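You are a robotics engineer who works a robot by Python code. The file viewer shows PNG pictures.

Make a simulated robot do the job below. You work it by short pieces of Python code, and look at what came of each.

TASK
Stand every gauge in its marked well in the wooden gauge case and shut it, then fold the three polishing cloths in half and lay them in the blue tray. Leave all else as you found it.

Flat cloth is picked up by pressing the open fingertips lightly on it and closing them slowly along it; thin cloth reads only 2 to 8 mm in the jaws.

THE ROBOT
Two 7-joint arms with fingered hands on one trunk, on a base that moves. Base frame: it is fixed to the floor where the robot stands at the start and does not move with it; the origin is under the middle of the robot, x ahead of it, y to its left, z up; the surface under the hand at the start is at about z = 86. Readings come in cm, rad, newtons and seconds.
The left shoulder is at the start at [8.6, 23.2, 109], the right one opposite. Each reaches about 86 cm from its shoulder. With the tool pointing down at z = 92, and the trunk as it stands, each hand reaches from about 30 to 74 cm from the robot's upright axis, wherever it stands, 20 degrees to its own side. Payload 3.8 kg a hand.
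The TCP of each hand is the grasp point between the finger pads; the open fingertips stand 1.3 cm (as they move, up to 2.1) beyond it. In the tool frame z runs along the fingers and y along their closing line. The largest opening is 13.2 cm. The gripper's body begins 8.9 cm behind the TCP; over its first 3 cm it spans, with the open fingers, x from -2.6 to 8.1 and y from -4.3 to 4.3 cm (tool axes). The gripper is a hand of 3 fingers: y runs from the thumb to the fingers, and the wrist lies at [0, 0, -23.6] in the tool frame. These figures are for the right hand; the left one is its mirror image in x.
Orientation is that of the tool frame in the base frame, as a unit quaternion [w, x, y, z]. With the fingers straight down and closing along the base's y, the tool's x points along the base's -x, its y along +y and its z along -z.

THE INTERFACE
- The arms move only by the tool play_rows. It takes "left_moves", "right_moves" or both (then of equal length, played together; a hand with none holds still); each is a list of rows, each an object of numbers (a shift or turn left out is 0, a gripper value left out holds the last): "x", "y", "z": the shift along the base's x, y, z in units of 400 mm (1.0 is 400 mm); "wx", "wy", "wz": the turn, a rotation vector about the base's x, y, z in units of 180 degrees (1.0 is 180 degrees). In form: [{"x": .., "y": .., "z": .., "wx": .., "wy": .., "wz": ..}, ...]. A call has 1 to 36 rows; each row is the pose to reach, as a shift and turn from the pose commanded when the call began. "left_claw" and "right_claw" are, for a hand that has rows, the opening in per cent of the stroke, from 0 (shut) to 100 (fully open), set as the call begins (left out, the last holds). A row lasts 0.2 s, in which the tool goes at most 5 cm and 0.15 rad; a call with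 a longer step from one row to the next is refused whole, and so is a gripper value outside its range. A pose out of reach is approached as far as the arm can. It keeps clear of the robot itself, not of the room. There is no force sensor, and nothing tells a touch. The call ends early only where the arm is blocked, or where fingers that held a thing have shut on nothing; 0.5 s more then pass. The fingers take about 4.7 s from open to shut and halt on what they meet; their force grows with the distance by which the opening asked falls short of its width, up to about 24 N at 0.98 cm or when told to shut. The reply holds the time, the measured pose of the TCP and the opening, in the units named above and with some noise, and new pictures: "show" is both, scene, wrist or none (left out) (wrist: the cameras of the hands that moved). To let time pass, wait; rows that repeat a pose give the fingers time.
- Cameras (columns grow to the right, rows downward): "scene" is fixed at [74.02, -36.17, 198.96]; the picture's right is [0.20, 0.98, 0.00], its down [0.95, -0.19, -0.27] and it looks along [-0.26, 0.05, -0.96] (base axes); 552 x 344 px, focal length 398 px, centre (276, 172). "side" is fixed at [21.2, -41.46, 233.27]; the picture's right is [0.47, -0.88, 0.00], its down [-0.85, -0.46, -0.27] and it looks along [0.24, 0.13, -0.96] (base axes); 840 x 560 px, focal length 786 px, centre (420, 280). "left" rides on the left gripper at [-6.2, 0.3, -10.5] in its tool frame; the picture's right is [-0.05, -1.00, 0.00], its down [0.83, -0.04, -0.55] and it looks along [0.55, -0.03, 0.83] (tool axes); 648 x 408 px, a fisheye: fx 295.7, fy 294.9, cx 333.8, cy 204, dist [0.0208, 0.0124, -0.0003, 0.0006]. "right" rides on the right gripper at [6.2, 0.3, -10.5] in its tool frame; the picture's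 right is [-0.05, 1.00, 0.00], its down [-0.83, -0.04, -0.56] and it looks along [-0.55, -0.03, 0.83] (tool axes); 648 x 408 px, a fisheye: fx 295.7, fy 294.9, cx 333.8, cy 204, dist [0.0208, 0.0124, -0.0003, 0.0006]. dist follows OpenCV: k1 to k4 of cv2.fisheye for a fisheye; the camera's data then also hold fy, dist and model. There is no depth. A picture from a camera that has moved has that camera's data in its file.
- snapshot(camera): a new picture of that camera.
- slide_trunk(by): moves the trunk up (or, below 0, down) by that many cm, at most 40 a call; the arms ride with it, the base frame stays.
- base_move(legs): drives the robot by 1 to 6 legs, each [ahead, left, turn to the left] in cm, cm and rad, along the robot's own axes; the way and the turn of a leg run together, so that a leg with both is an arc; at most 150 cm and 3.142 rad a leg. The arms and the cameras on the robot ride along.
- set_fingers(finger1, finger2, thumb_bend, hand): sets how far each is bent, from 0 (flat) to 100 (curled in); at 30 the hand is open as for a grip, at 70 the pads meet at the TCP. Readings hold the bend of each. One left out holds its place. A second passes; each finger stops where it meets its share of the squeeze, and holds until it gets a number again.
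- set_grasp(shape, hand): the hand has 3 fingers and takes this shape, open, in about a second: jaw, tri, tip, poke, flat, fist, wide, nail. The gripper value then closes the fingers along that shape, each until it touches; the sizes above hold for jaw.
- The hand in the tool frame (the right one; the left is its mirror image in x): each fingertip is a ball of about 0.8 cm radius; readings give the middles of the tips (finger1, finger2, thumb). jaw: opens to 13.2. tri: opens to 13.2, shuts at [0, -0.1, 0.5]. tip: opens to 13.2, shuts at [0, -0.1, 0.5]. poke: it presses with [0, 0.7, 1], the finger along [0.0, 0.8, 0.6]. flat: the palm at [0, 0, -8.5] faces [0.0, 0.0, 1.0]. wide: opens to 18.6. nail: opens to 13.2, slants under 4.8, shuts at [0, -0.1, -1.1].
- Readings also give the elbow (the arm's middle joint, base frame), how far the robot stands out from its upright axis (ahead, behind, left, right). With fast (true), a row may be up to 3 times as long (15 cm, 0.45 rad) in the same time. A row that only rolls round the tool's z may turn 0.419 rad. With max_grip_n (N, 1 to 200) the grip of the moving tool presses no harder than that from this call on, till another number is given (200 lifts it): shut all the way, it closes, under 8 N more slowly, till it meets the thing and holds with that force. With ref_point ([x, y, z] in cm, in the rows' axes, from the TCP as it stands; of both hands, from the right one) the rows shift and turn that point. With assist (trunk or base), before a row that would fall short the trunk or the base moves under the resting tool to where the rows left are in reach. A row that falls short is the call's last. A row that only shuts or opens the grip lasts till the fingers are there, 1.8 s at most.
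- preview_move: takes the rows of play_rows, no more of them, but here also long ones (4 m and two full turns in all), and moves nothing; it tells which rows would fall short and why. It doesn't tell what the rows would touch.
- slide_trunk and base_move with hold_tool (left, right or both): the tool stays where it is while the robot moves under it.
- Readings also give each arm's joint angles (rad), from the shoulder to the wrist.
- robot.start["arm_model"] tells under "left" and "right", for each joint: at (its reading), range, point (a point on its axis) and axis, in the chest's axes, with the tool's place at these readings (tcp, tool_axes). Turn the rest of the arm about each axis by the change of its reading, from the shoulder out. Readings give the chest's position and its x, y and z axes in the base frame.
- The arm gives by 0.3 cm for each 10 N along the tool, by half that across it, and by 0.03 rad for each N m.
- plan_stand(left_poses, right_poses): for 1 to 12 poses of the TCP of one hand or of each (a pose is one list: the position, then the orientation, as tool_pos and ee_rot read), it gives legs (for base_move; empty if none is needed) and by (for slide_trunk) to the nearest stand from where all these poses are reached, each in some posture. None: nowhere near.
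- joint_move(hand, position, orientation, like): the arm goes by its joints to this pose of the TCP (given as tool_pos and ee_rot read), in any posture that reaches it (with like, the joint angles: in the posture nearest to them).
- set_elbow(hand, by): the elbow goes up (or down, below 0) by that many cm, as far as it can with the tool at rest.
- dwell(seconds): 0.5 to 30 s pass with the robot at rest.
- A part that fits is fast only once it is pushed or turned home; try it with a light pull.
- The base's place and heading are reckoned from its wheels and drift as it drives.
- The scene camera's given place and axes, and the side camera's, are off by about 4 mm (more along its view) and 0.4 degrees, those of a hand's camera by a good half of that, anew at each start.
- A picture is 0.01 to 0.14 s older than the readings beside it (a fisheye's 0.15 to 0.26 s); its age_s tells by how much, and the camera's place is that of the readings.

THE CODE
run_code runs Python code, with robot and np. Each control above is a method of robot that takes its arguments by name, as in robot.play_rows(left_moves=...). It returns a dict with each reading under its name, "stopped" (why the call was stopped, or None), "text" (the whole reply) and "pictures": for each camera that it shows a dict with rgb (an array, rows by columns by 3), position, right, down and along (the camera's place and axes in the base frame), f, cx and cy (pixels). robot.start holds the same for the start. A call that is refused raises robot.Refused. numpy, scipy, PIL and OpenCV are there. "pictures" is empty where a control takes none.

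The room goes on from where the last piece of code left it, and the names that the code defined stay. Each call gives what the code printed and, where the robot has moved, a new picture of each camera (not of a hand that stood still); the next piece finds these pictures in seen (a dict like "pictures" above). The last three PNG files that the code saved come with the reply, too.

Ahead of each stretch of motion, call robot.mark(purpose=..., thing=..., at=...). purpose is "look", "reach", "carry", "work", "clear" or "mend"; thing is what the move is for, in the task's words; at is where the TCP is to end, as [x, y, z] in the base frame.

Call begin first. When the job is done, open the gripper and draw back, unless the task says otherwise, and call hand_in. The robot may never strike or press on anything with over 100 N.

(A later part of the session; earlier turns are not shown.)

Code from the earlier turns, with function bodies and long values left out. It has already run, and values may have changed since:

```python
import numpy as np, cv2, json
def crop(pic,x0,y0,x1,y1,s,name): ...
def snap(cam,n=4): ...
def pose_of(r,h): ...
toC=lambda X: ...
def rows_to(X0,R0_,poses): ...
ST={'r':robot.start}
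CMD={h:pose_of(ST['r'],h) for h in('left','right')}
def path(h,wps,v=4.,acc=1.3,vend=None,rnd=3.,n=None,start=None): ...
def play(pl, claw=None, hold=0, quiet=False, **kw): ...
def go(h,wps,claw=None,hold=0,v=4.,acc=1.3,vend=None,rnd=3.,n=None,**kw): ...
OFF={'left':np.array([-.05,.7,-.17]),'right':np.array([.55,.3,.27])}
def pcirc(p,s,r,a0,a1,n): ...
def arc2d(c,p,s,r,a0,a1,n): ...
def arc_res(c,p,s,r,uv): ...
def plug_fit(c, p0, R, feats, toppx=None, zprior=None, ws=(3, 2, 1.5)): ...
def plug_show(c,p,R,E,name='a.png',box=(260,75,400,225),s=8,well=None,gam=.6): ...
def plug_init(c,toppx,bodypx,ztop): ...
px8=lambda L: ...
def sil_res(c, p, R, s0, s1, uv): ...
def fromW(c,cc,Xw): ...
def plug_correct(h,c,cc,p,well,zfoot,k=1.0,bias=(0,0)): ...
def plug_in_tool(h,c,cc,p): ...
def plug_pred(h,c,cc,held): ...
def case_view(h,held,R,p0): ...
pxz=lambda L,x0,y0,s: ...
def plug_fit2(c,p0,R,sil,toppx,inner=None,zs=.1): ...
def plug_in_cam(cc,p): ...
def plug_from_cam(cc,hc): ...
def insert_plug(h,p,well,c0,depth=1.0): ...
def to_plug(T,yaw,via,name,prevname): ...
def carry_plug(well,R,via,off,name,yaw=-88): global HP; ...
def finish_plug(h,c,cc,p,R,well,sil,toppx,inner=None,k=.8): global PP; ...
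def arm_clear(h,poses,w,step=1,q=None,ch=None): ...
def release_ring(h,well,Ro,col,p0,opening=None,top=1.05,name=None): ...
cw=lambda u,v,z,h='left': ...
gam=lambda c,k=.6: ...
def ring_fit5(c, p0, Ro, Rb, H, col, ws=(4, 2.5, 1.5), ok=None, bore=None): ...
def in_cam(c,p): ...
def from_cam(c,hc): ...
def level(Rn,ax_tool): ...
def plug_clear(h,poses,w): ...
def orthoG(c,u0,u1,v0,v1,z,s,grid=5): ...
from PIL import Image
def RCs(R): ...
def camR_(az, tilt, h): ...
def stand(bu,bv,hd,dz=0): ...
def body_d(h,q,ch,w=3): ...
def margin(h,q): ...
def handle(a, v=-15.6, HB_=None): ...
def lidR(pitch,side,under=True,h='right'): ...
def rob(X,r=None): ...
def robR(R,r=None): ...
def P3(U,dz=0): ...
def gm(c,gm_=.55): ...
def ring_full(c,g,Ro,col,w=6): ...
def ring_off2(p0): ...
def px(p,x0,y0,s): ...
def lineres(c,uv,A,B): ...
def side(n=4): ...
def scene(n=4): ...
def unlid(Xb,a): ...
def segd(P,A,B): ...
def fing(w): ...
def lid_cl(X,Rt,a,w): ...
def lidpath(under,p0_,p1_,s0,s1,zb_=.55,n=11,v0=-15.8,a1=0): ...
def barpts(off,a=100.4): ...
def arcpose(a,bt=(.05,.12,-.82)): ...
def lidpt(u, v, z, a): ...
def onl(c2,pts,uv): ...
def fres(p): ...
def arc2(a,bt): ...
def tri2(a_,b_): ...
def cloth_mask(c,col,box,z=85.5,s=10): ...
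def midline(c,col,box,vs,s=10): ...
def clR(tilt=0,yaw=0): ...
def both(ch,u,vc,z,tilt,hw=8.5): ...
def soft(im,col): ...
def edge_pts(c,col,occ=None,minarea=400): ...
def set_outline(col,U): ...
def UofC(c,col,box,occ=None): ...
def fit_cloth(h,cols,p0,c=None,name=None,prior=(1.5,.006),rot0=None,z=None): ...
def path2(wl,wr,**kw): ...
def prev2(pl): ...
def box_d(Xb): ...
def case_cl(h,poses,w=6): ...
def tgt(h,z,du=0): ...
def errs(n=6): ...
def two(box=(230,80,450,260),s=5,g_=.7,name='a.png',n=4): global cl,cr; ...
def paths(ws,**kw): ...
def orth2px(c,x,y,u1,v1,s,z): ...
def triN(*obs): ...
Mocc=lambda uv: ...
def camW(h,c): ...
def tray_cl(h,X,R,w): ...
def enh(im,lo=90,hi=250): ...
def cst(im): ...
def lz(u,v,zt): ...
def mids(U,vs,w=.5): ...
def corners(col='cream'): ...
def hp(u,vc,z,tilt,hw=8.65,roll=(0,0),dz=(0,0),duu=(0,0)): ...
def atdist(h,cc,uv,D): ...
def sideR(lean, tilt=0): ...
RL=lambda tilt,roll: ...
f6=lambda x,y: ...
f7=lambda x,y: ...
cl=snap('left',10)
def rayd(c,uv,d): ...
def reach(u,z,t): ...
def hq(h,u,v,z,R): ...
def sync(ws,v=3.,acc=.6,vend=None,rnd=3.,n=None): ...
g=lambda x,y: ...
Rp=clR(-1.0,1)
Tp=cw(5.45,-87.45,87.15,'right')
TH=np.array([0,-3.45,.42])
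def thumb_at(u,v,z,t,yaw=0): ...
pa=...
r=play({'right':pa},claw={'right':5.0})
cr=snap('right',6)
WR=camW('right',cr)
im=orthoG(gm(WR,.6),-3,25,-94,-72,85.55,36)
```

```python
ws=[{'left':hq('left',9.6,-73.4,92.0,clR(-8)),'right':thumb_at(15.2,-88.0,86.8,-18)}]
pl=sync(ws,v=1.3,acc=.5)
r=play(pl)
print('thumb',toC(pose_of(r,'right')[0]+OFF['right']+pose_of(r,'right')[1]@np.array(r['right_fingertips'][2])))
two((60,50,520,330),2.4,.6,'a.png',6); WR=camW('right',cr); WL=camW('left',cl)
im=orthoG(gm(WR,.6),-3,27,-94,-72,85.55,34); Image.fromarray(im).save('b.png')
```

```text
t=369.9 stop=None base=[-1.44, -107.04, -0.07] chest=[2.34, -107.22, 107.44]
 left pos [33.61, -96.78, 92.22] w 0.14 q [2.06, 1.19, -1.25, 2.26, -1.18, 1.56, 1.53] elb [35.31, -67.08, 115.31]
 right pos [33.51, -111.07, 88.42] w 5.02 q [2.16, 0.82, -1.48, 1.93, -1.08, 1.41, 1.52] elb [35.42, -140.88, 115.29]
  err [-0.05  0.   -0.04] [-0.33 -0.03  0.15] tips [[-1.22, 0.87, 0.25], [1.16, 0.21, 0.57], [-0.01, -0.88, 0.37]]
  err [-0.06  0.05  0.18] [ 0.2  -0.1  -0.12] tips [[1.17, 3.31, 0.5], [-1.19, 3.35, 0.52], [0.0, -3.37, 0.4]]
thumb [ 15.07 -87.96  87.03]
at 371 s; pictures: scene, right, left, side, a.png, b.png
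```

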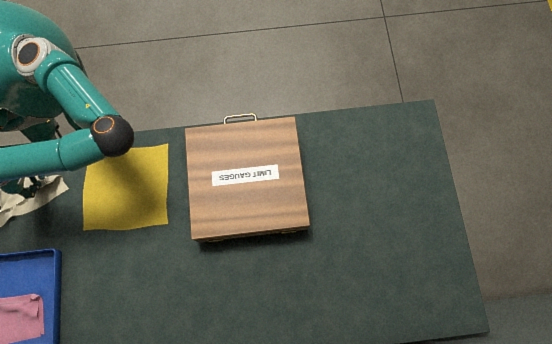

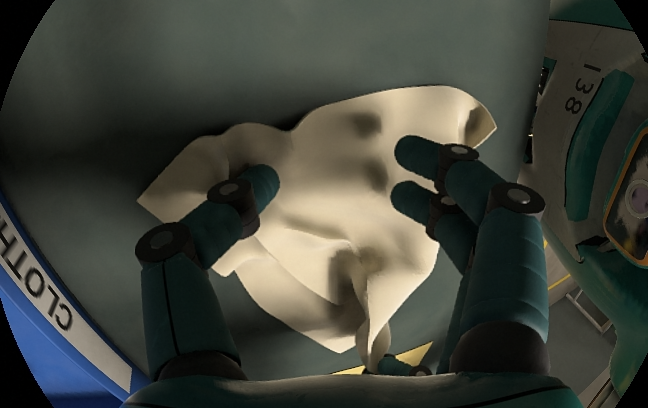

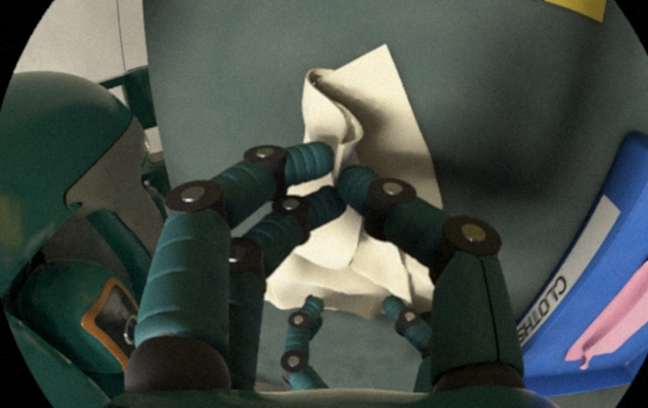

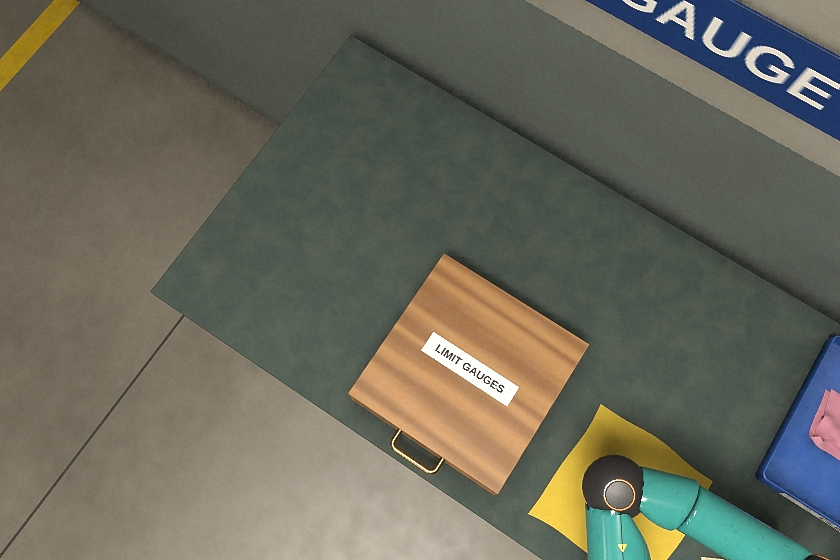

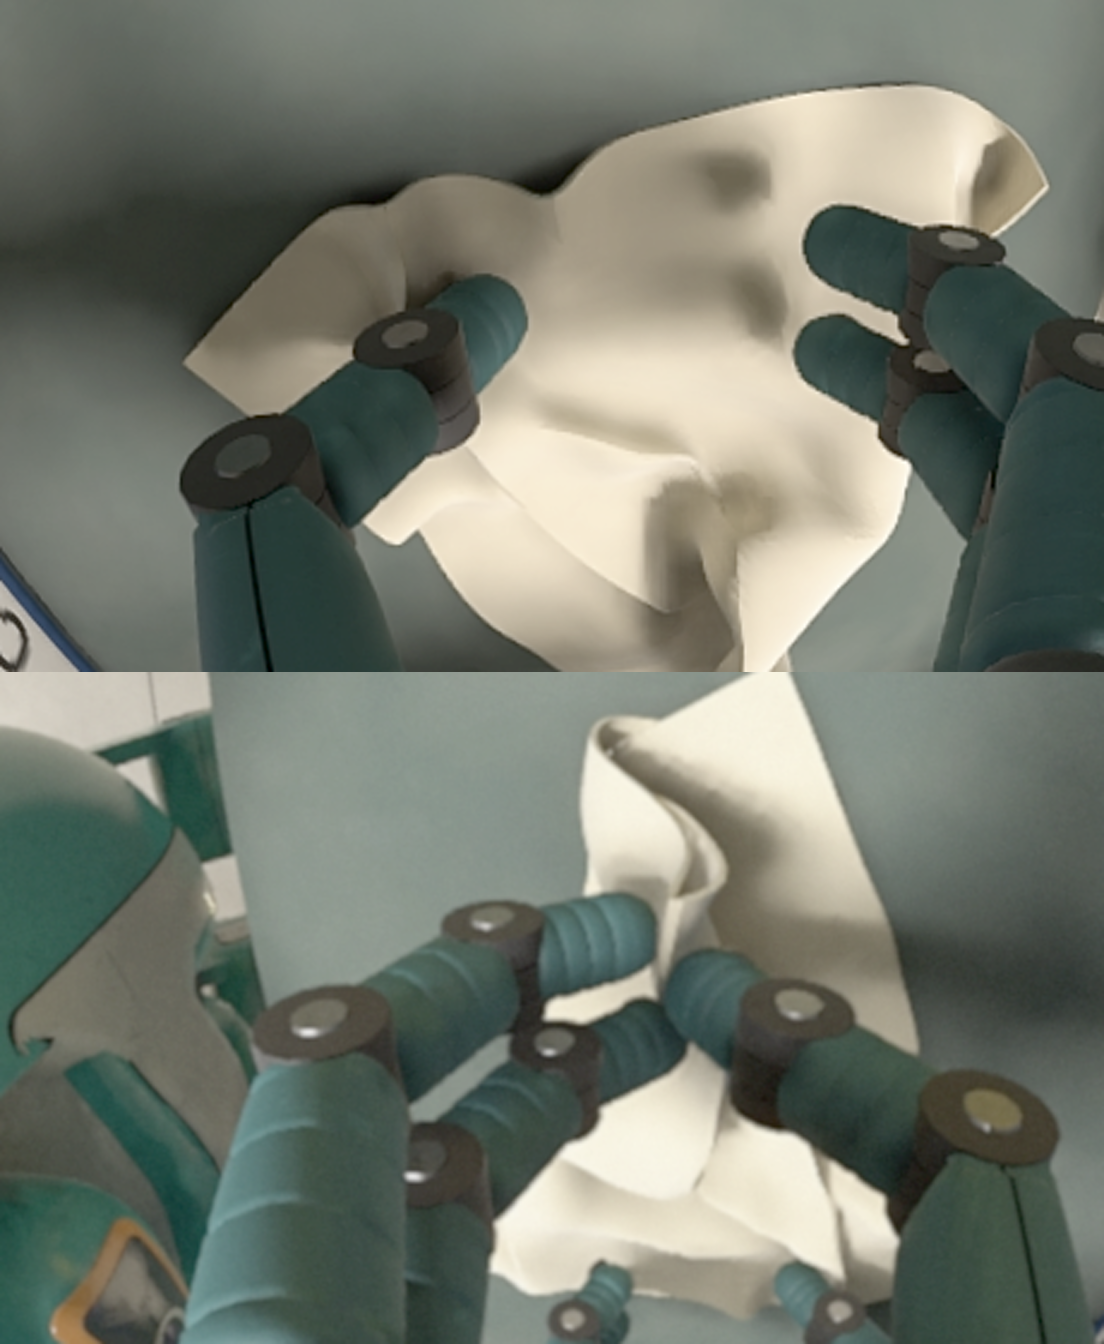

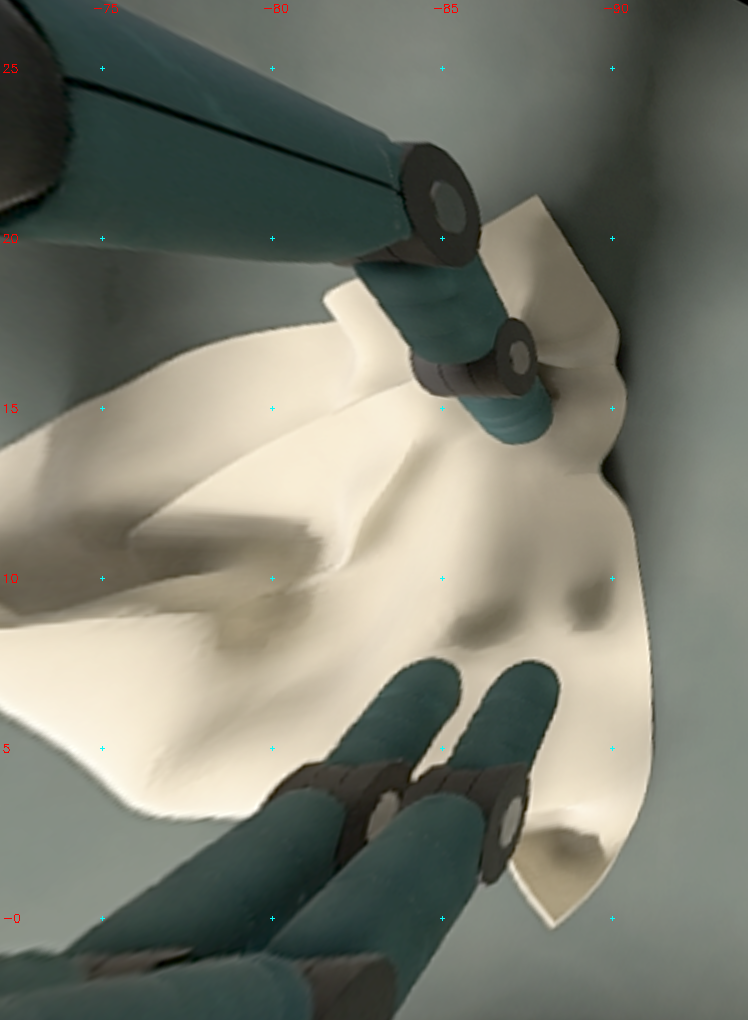

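```python
E=thumb_at(15.1,-87.9,86.83,-.4,5)
pa=path('right',[thumb_at(15.15,-87.95,86.85,-9,2.5),E],v=2.2,acc=1.,vend=.4,rnd=1)
robot.mark(purpose='mend',thing='cream polishing cloth',at=[float(x) for x in E[0]])
r=play({'right':pa},hold=1)
X,R=pose_of(r,'right'); print('TCP',toC(X+OFF['right']),'tips',toC(X+OFF['right']+np.array(r['right_fingertips'])@R.T))
two((100,50,560,330),2.4,.6,'a.png',6); WR=camW('right',cr); WL=camW('left',cl)
im=orthoG(gm(WR,.6),-3,27,-94,-72,85.55,34); Image.fromarray(im).save('b.png')
```

```text
t=373.3 stop=None base=[-1.44, -107.03, -0.07] chest=[2.36, -107.22, 107.43]
 right pos [33.17, -111.28, 87.36] w 5.14 q [2.25, 0.82, -1.53, 2.17, -1.37, 1.32, 1.72] elb [34.92, -140.38, 117.68]
  err [0.   0.01 0.11] [ 0.    0.09 -0.  ] tips [[1.17, 3.31, 0.5], [-1.19, 3.35, 0.52], [0.01, -3.55, 0.39]]
TCP [ 11.67 -88.19  87.38] tips [[  8.47 -89.65  86.91]
 [  8.22 -87.3   86.89]
 [ 15.2  -87.9   86.96]]
at 375 s; pictures: scene, right, side, a.png, b.png
```

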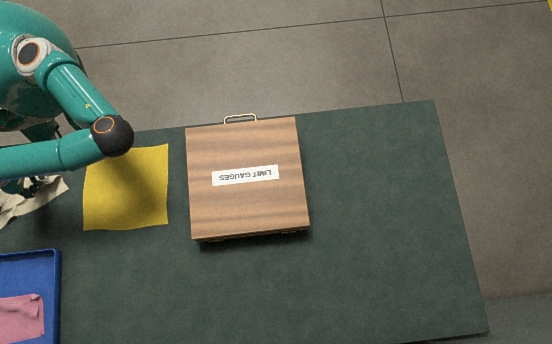

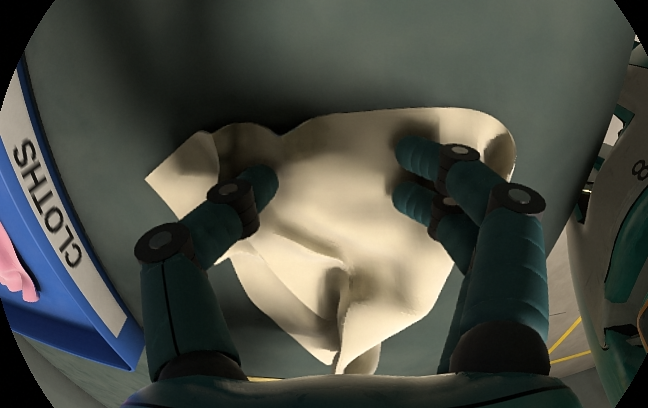

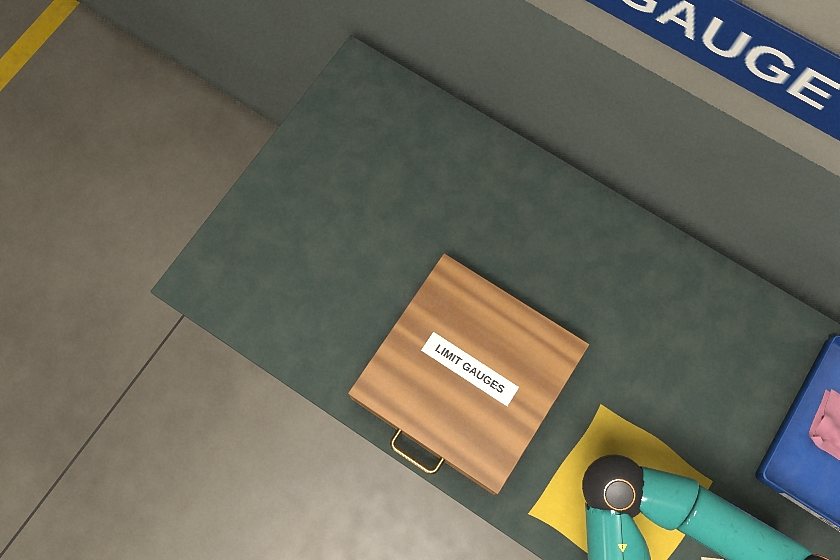

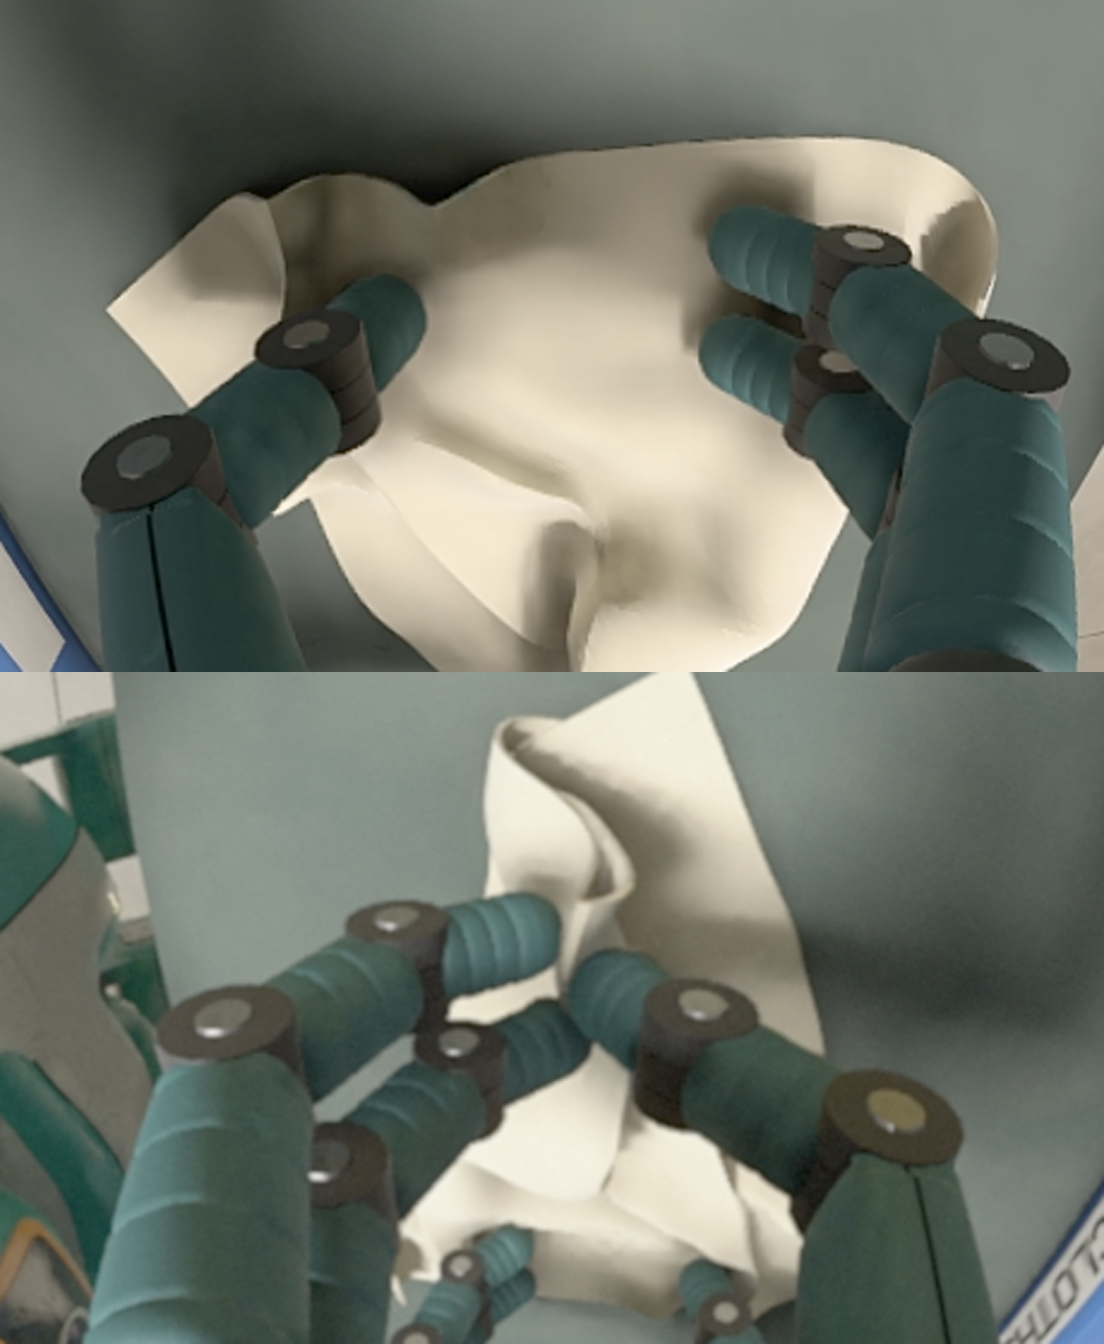

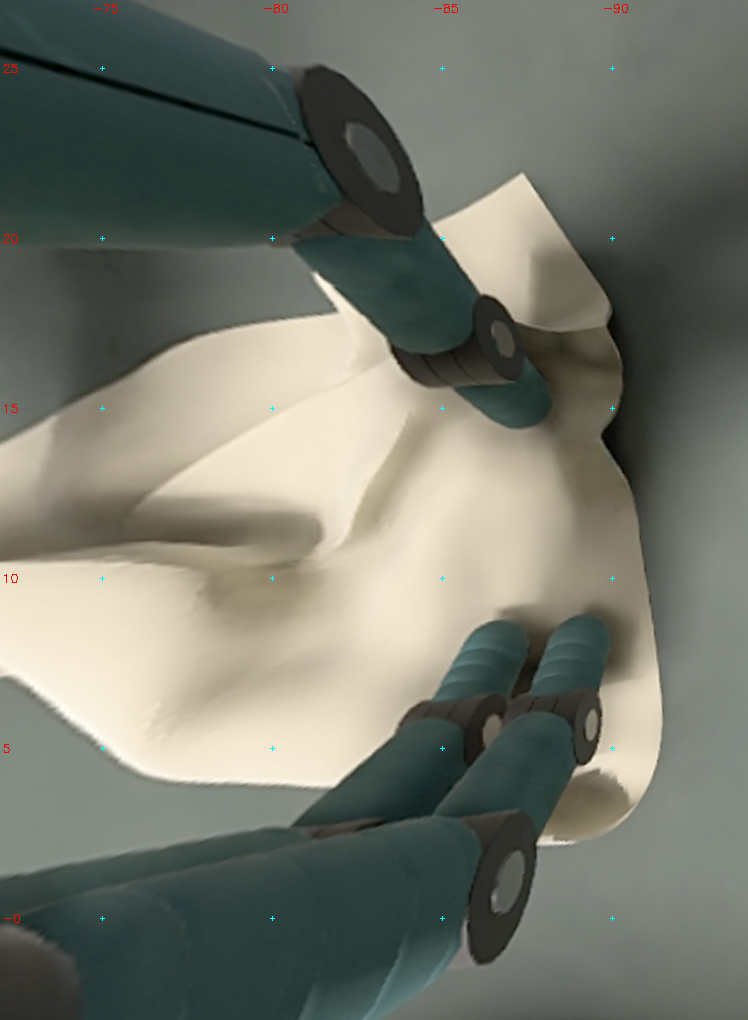

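```python
X0,R0=CMD['right']; X1=X0+np.array([0,0,-.09])
r=play({'right':[(X1,R0)]*10},claw={'right':0},max_grip_n=200)
two((100,50,560,330),2.4,.6,'a.png',6); WR=camW('right',cr)
im=orthoG(gm(WR,.6),-3,27,-94,-72,85.55,34); Image.fromarray(im).save('b.png')
```

```text
t=381.8 stop=None base=[-1.44, -107.04, -0.07] chest=[2.35, -107.2, 107.44]
 right pos [33.11, -111.13, 87.41] w 0.74 q [2.25, 0.82, -1.53, 2.17, -1.37, 1.32, 1.72] elb [35.0, -140.31, 117.7]
  err [-0.06  0.16  0.25] [ 0.24  0.01 -0.  ] tips [[1.23, 0.45, 0.1], [-1.18, -0.29, 0.27], [-0.05, -1.24, 0.04]]
at 383 s; pictures: scene, right, side, a.png, b.png
```

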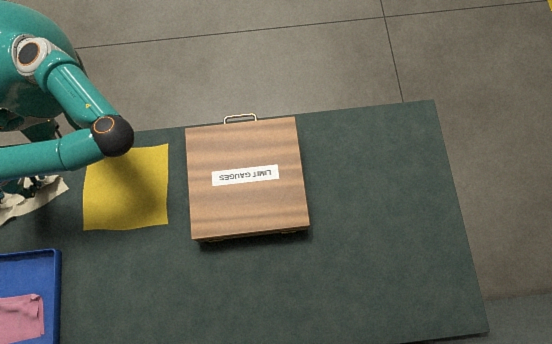

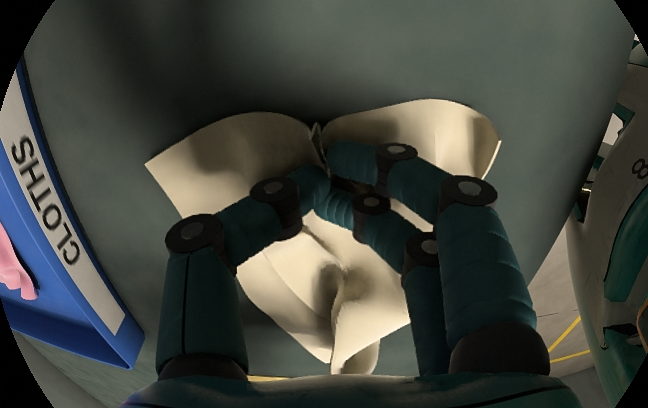

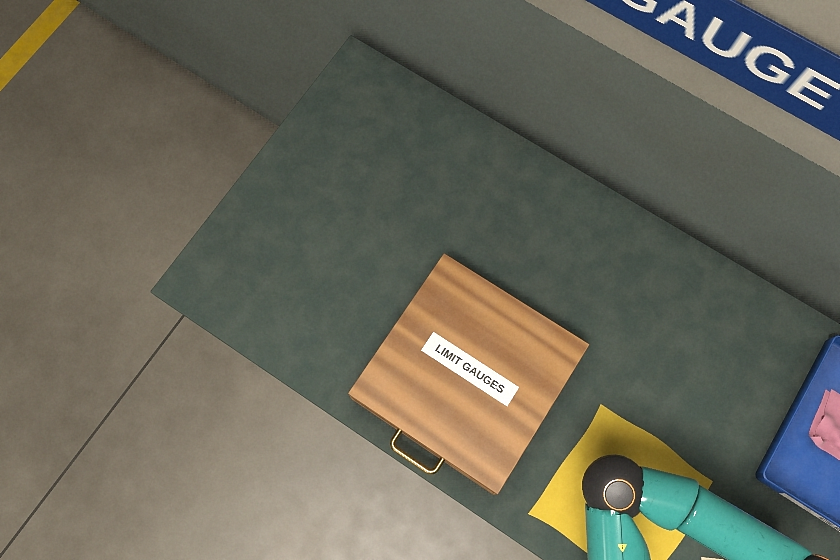

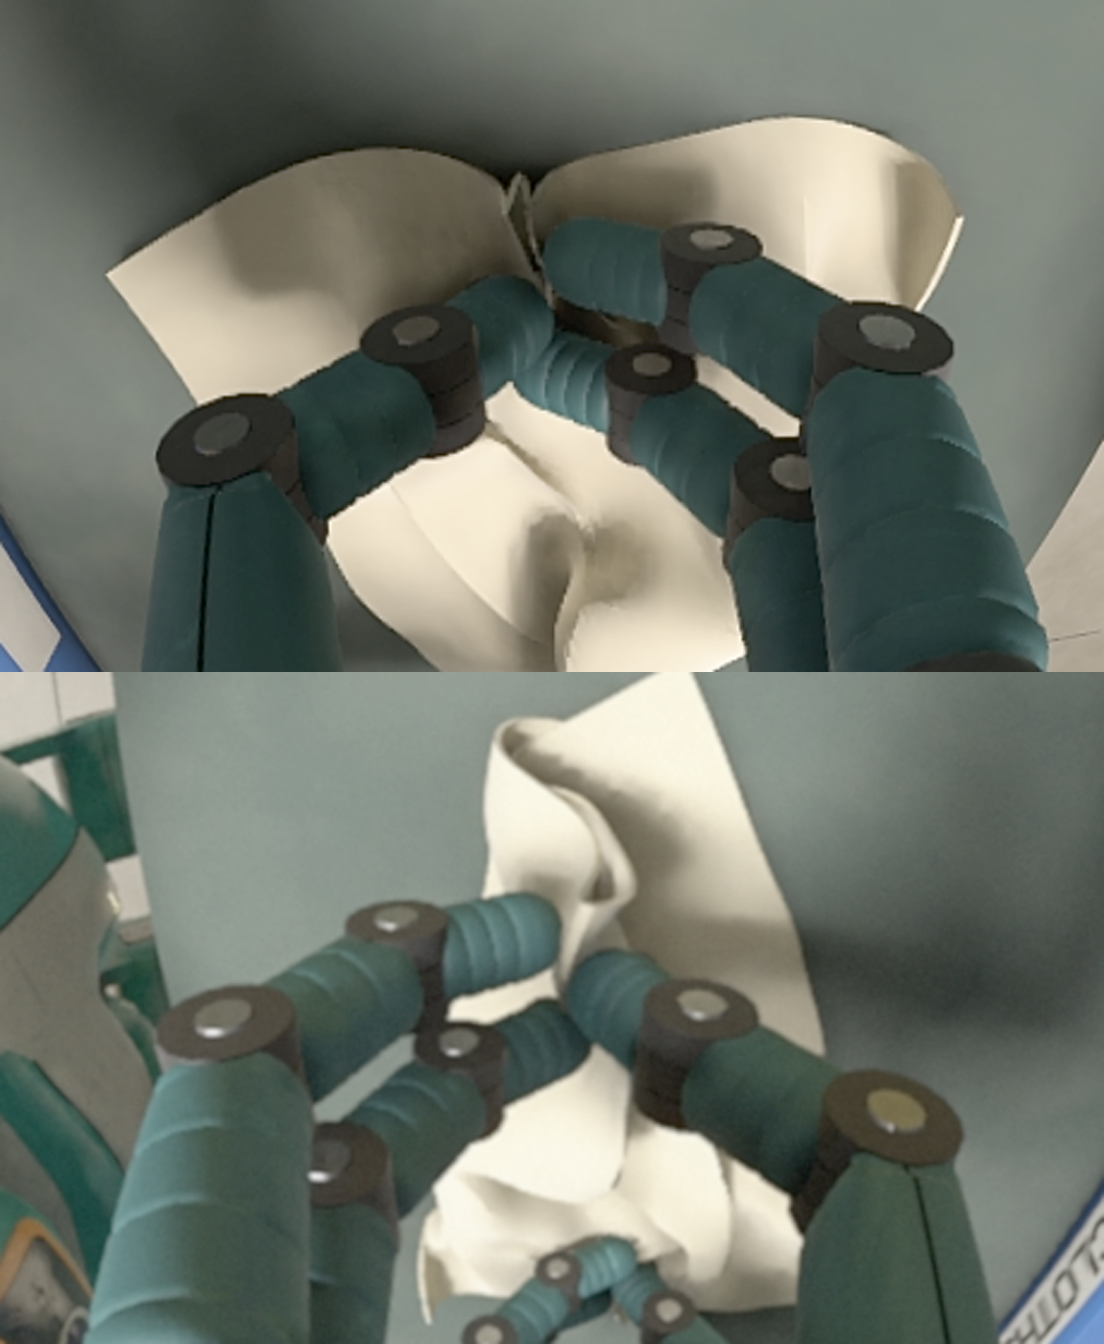

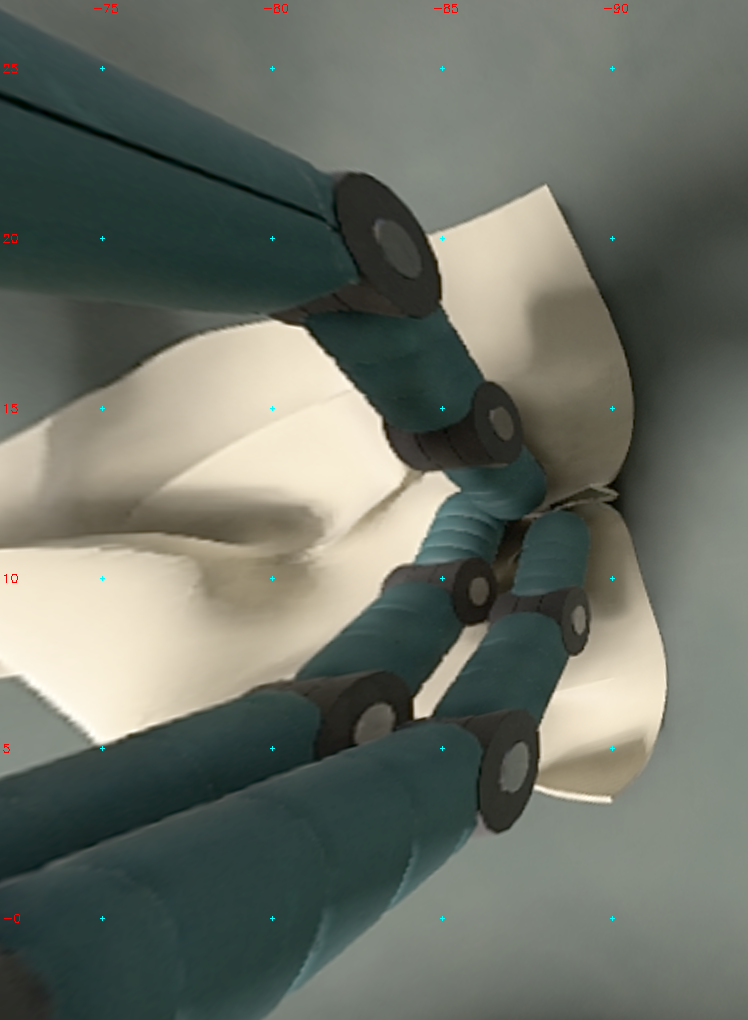

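```python
robot.mark(purpose='carry',thing='cream polishing cloth',at=[float(x) for x in cw(11.8,-88.6,90.5,'right')])
ws=[{'left':hq('left',10.2,-73.0,93.5,clR(-5)),'right':hq('right',11.8,-88.4,90.5,clR(0,4))}]
r=play(sync(ws,v=.8,acc=.3))
two((170,50,490,330),3,.6,'a.png',6)
```

```text
t=384.6 stop=None base=[-1.44, -107.04, -0.07] chest=[2.38, -107.22, 107.43]
 left pos [34.3, -96.47, 93.81] w 0.14 q [2.09, 1.21, -1.22, 2.26, -1.17, 1.58, 1.53] elb [34.78, -66.72, 116.21]
 right pos [33.33, -111.52, 90.49] w 0.67 q [2.29, 0.85, -1.48, 2.16, -1.3, 1.37, 1.71] elb [34.21, -140.93, 119.39]
  err [ 0.01 -0.03  0.05] [-0.19  0.36  0.14] tips [[-1.22, 0.87, 0.25], [1.16, 0.21, 0.57], [-0.01, -0.88, 0.37]]
  err [ 0.04 -0.02  0.01] [-0.08 -0.08  0.02] tips [[1.15, 0.27, 0.06], [-1.18, -0.29, 0.27], [0.07, -1.09, 0.16]]
at 385 s; pictures: scene, right, left, side, a.png
```

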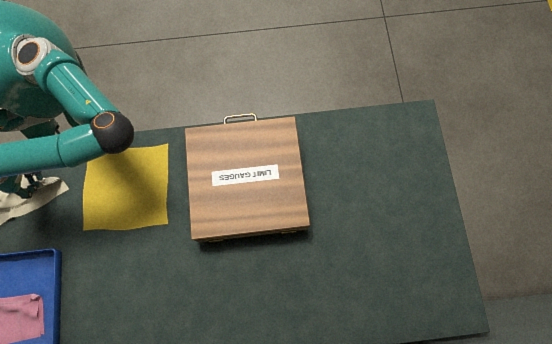

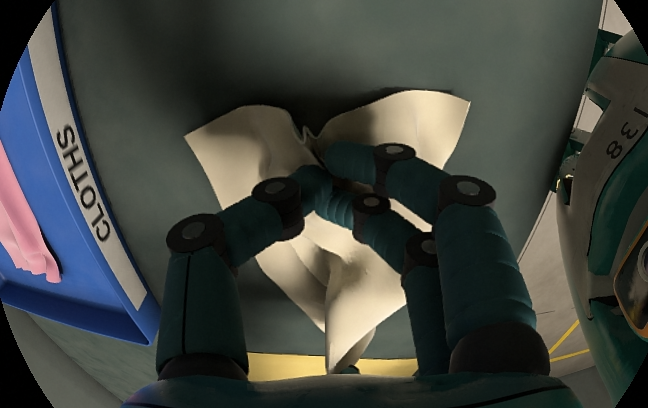

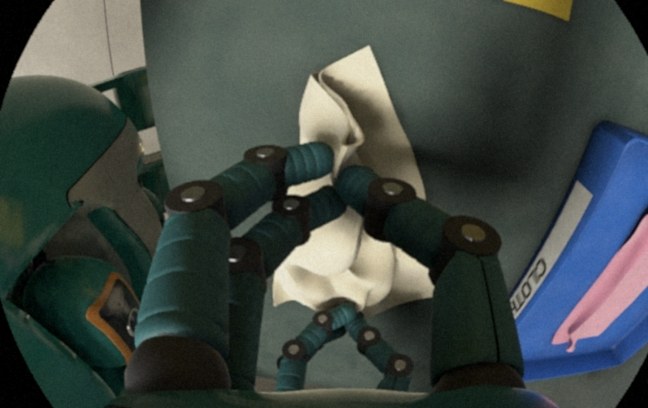

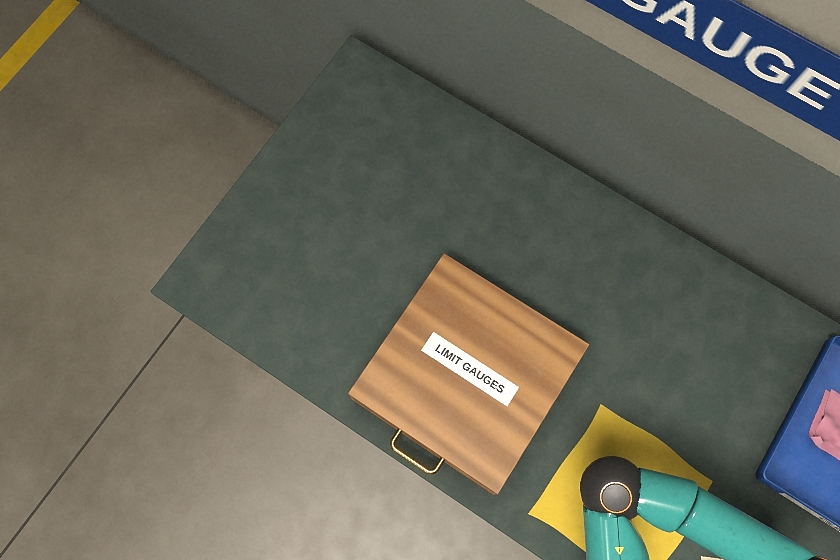

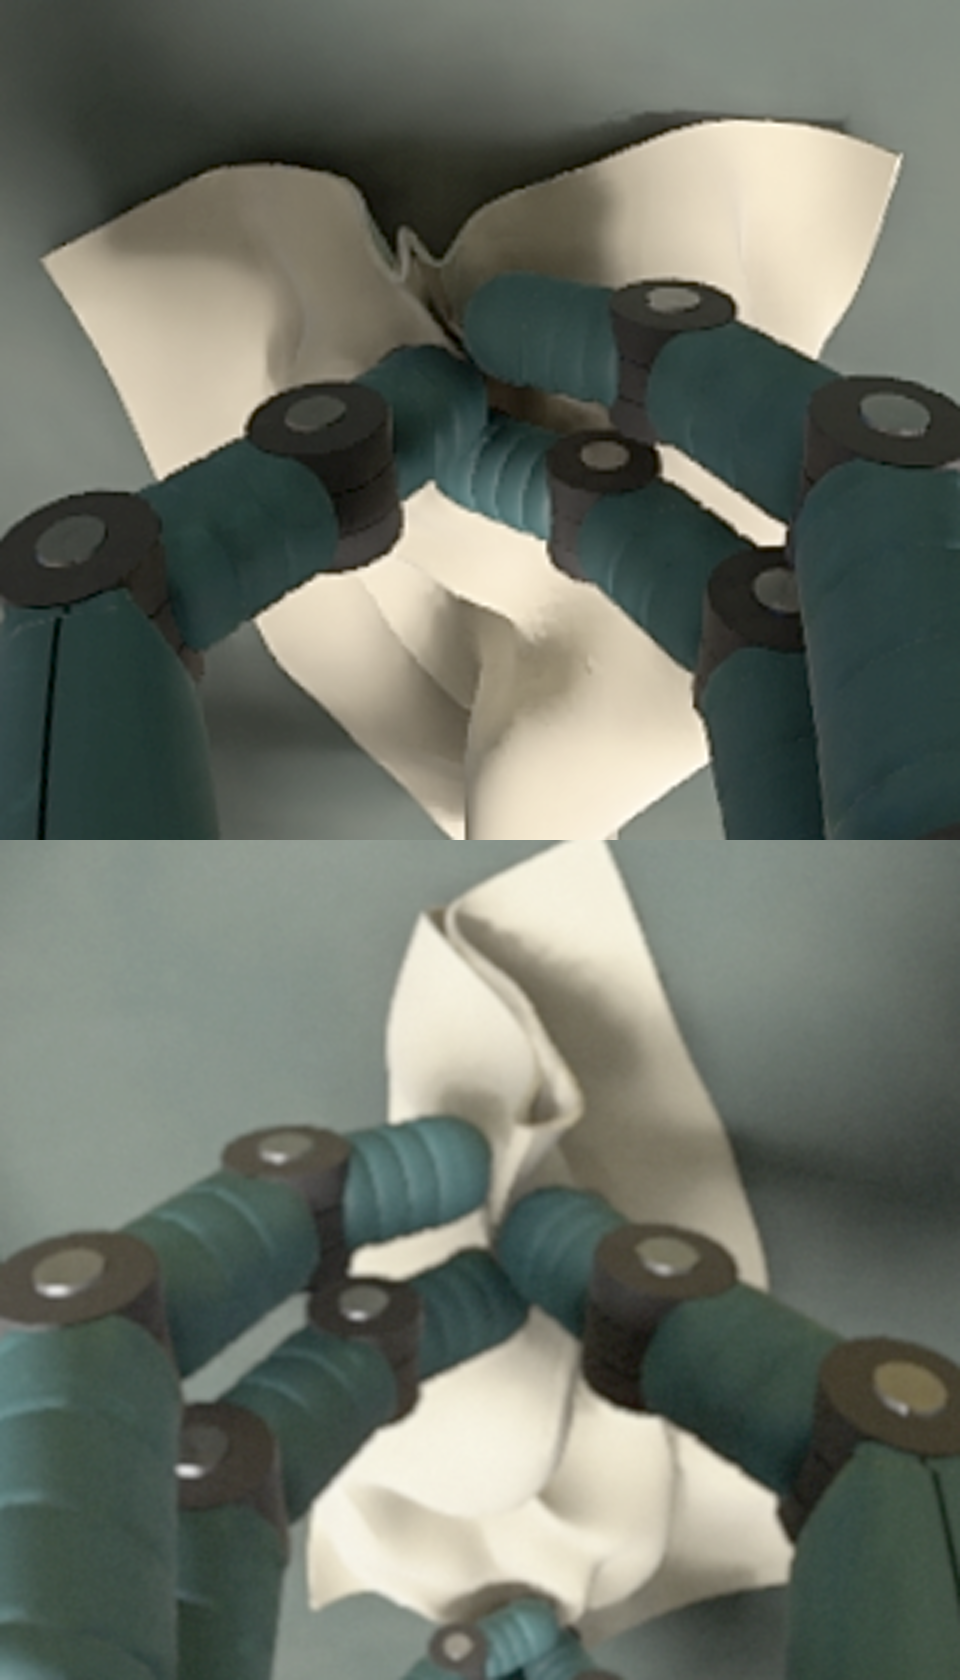

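```python
ws=[{'left':hq('left',11.5,-72.8,97,clR(0)),'right':hq('right',12.2,-89.6,95.5,clR(2,2))},hp(15,-82,102.3,10,hw=8.9)]
robot.mark(purpose='carry',thing='cream polishing cloth',at=[float(x) for x in ws[-1]['right'][0]])
r=play(sync(ws,v=1.8,acc=.4),hold=1)
two((190,30,470,330),3,.6,'a.png',6); cc=scene(6); crop(gm(cc,.7),0,160,70,235,12,'c.png')
```

```text
t=387.1 stop=None base=[-1.44, -107.04, -0.07] chest=[2.41, -107.21, 107.35]
 left pos [39.06, -96.96, 102.57] w 0.14 q [2.28, 1.23, -1.15, 2.19, -1.22, 1.68, 1.5] elb [33.4, -67.21, 120.72]
 right pos [36.3, -114.33, 102.31] w 0.56 q [2.51, 1.0, -1.38, 2.11, -1.17, 1.53, 1.66] elb [29.69, -143.9, 125.58]
  err [ 0.02 -0.03  0.02] [-0.    0.18  0.28] tips [[-1.22, 0.87, 0.25], [1.16, 0.21, 0.57], [-0.01, -0.88, 0.37]]
  err [ 0.03 -0.06  0.03] [ 0.33 -0.17  0.06] tips [[1.15, 0.27, 0.06], [-1.22, -0.42, 0.4], [-0.03, -1.05, 0.15]]
at 388 s; pictures: scene, right, left, side, a.png, c.png
```

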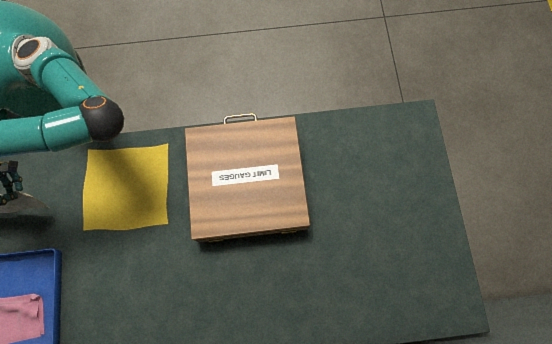

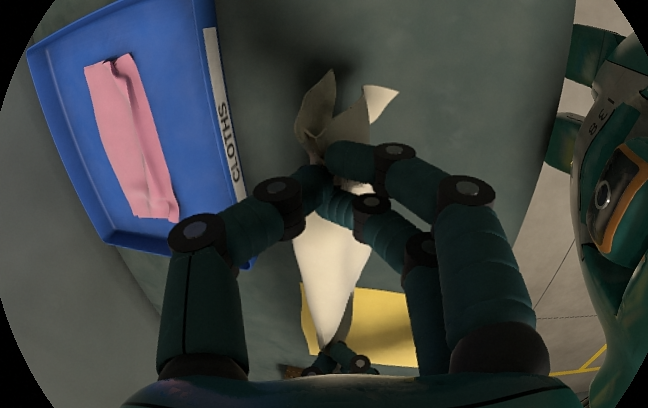

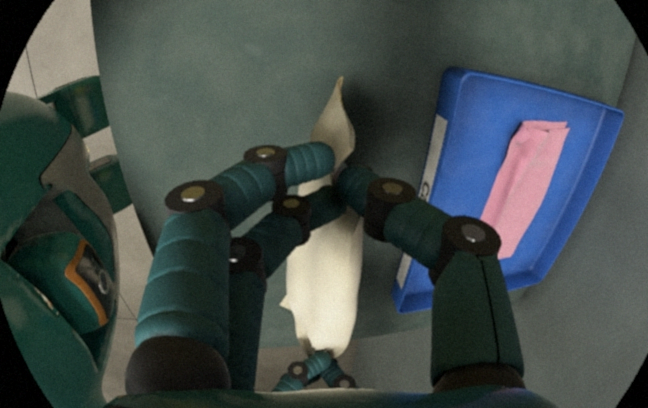

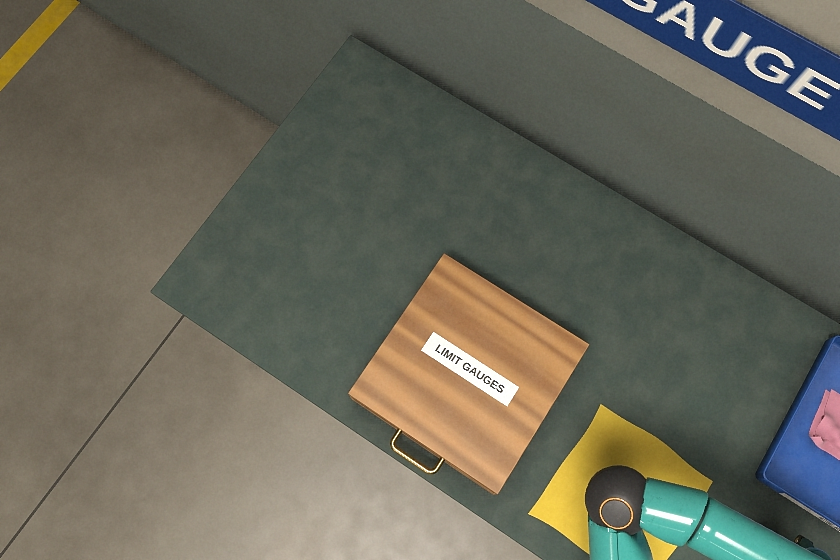

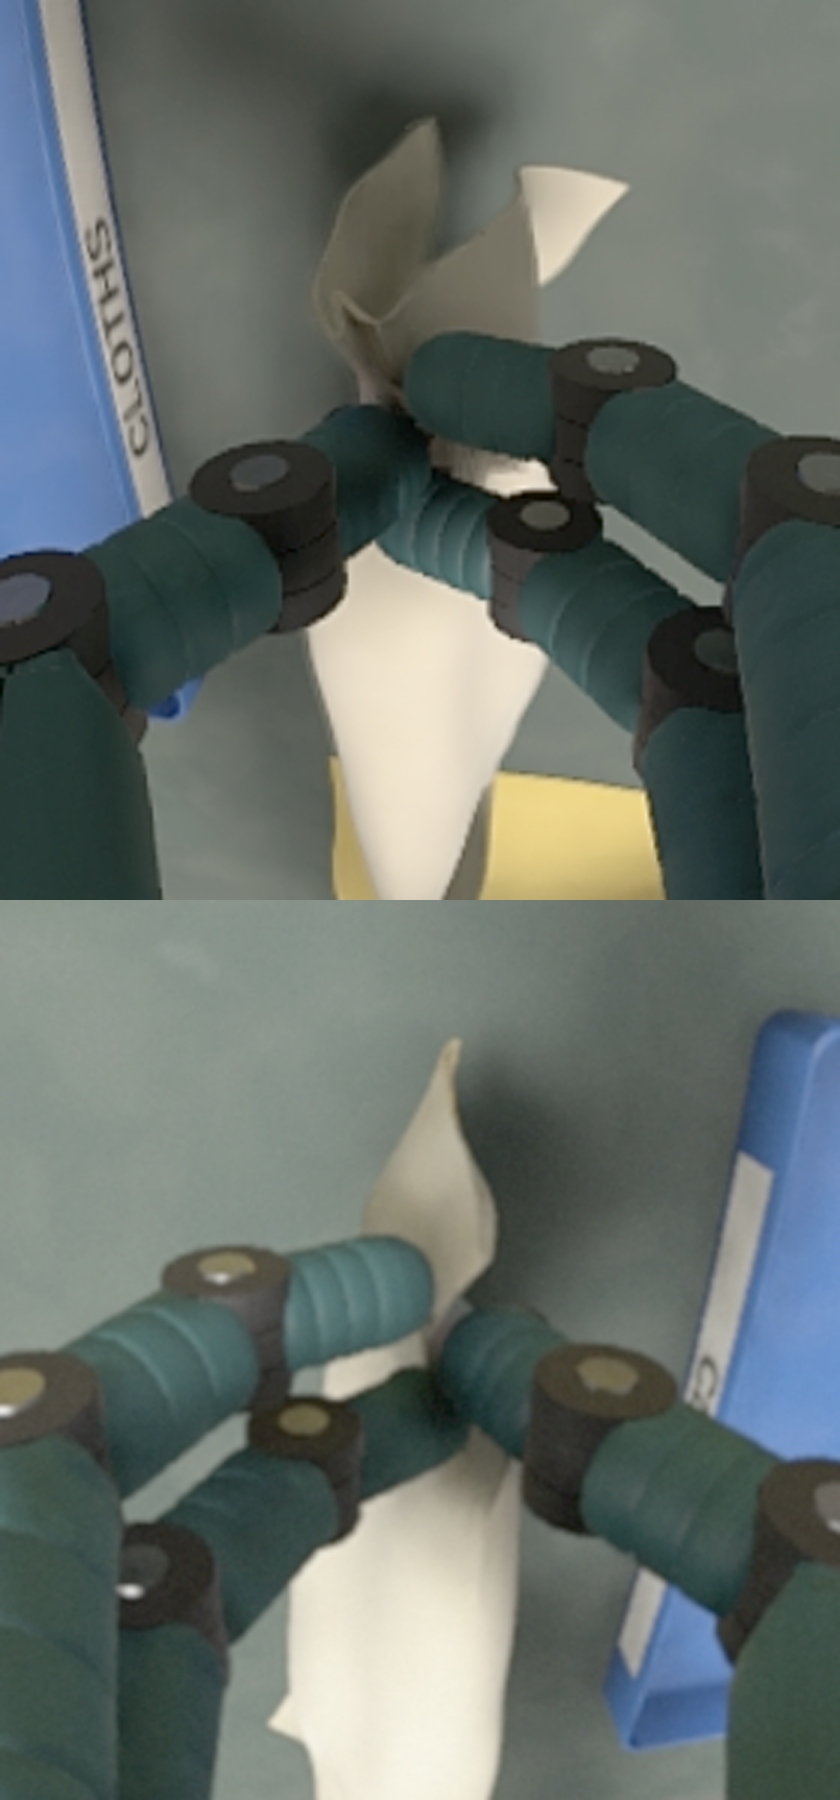

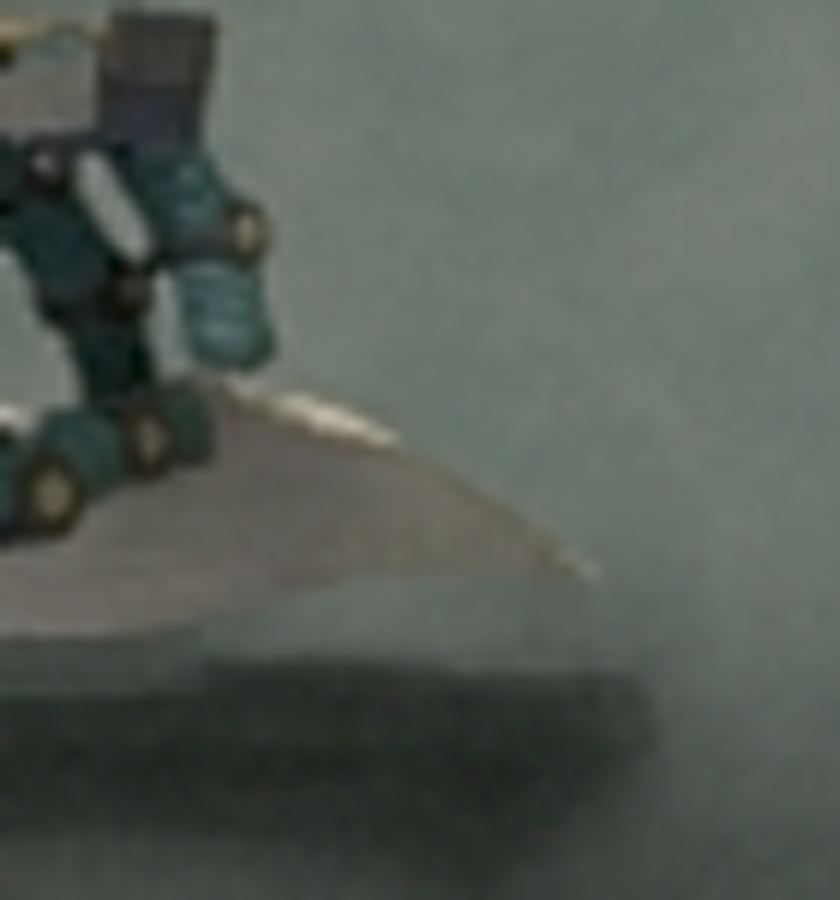

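```python
WR=camW('right',cr); WL=camW('left',cl)
print('L corner',triN((WL,(341.5,76)),(cc,(49.5,207.8))),'R near',triN((WR,(399,92)),(WL,(279.5,304.5))))
ws=[hp(26,-85.5,102.2,3,hw=8.9),hp(31.4,-86.5,101.2,-3,hw=8.9),hp(32.0,-86.5,98.0,-6,hw=8.9),hp(33.4,-86.5,96.2,-9,hw=8.9),hp(35.3,-86.5,94.9,-10,hw=8.9)]
pl=sync(ws,v=2.2,acc=.5,vend=.15,rnd=2)
print(len(pl['left']),prev2(pl))
```

```text
L corner (array([ 17.7, -70.5,  90.2]), array([-0.1, -0.2, -0.6,  0.5])) R near (array([ 12.2, -92.8,  93.2]), array([ 0.4,  0. ,  0.6, -0.1]))
20 every row is in reach
left
at 388 s; pictures: scene, side
```

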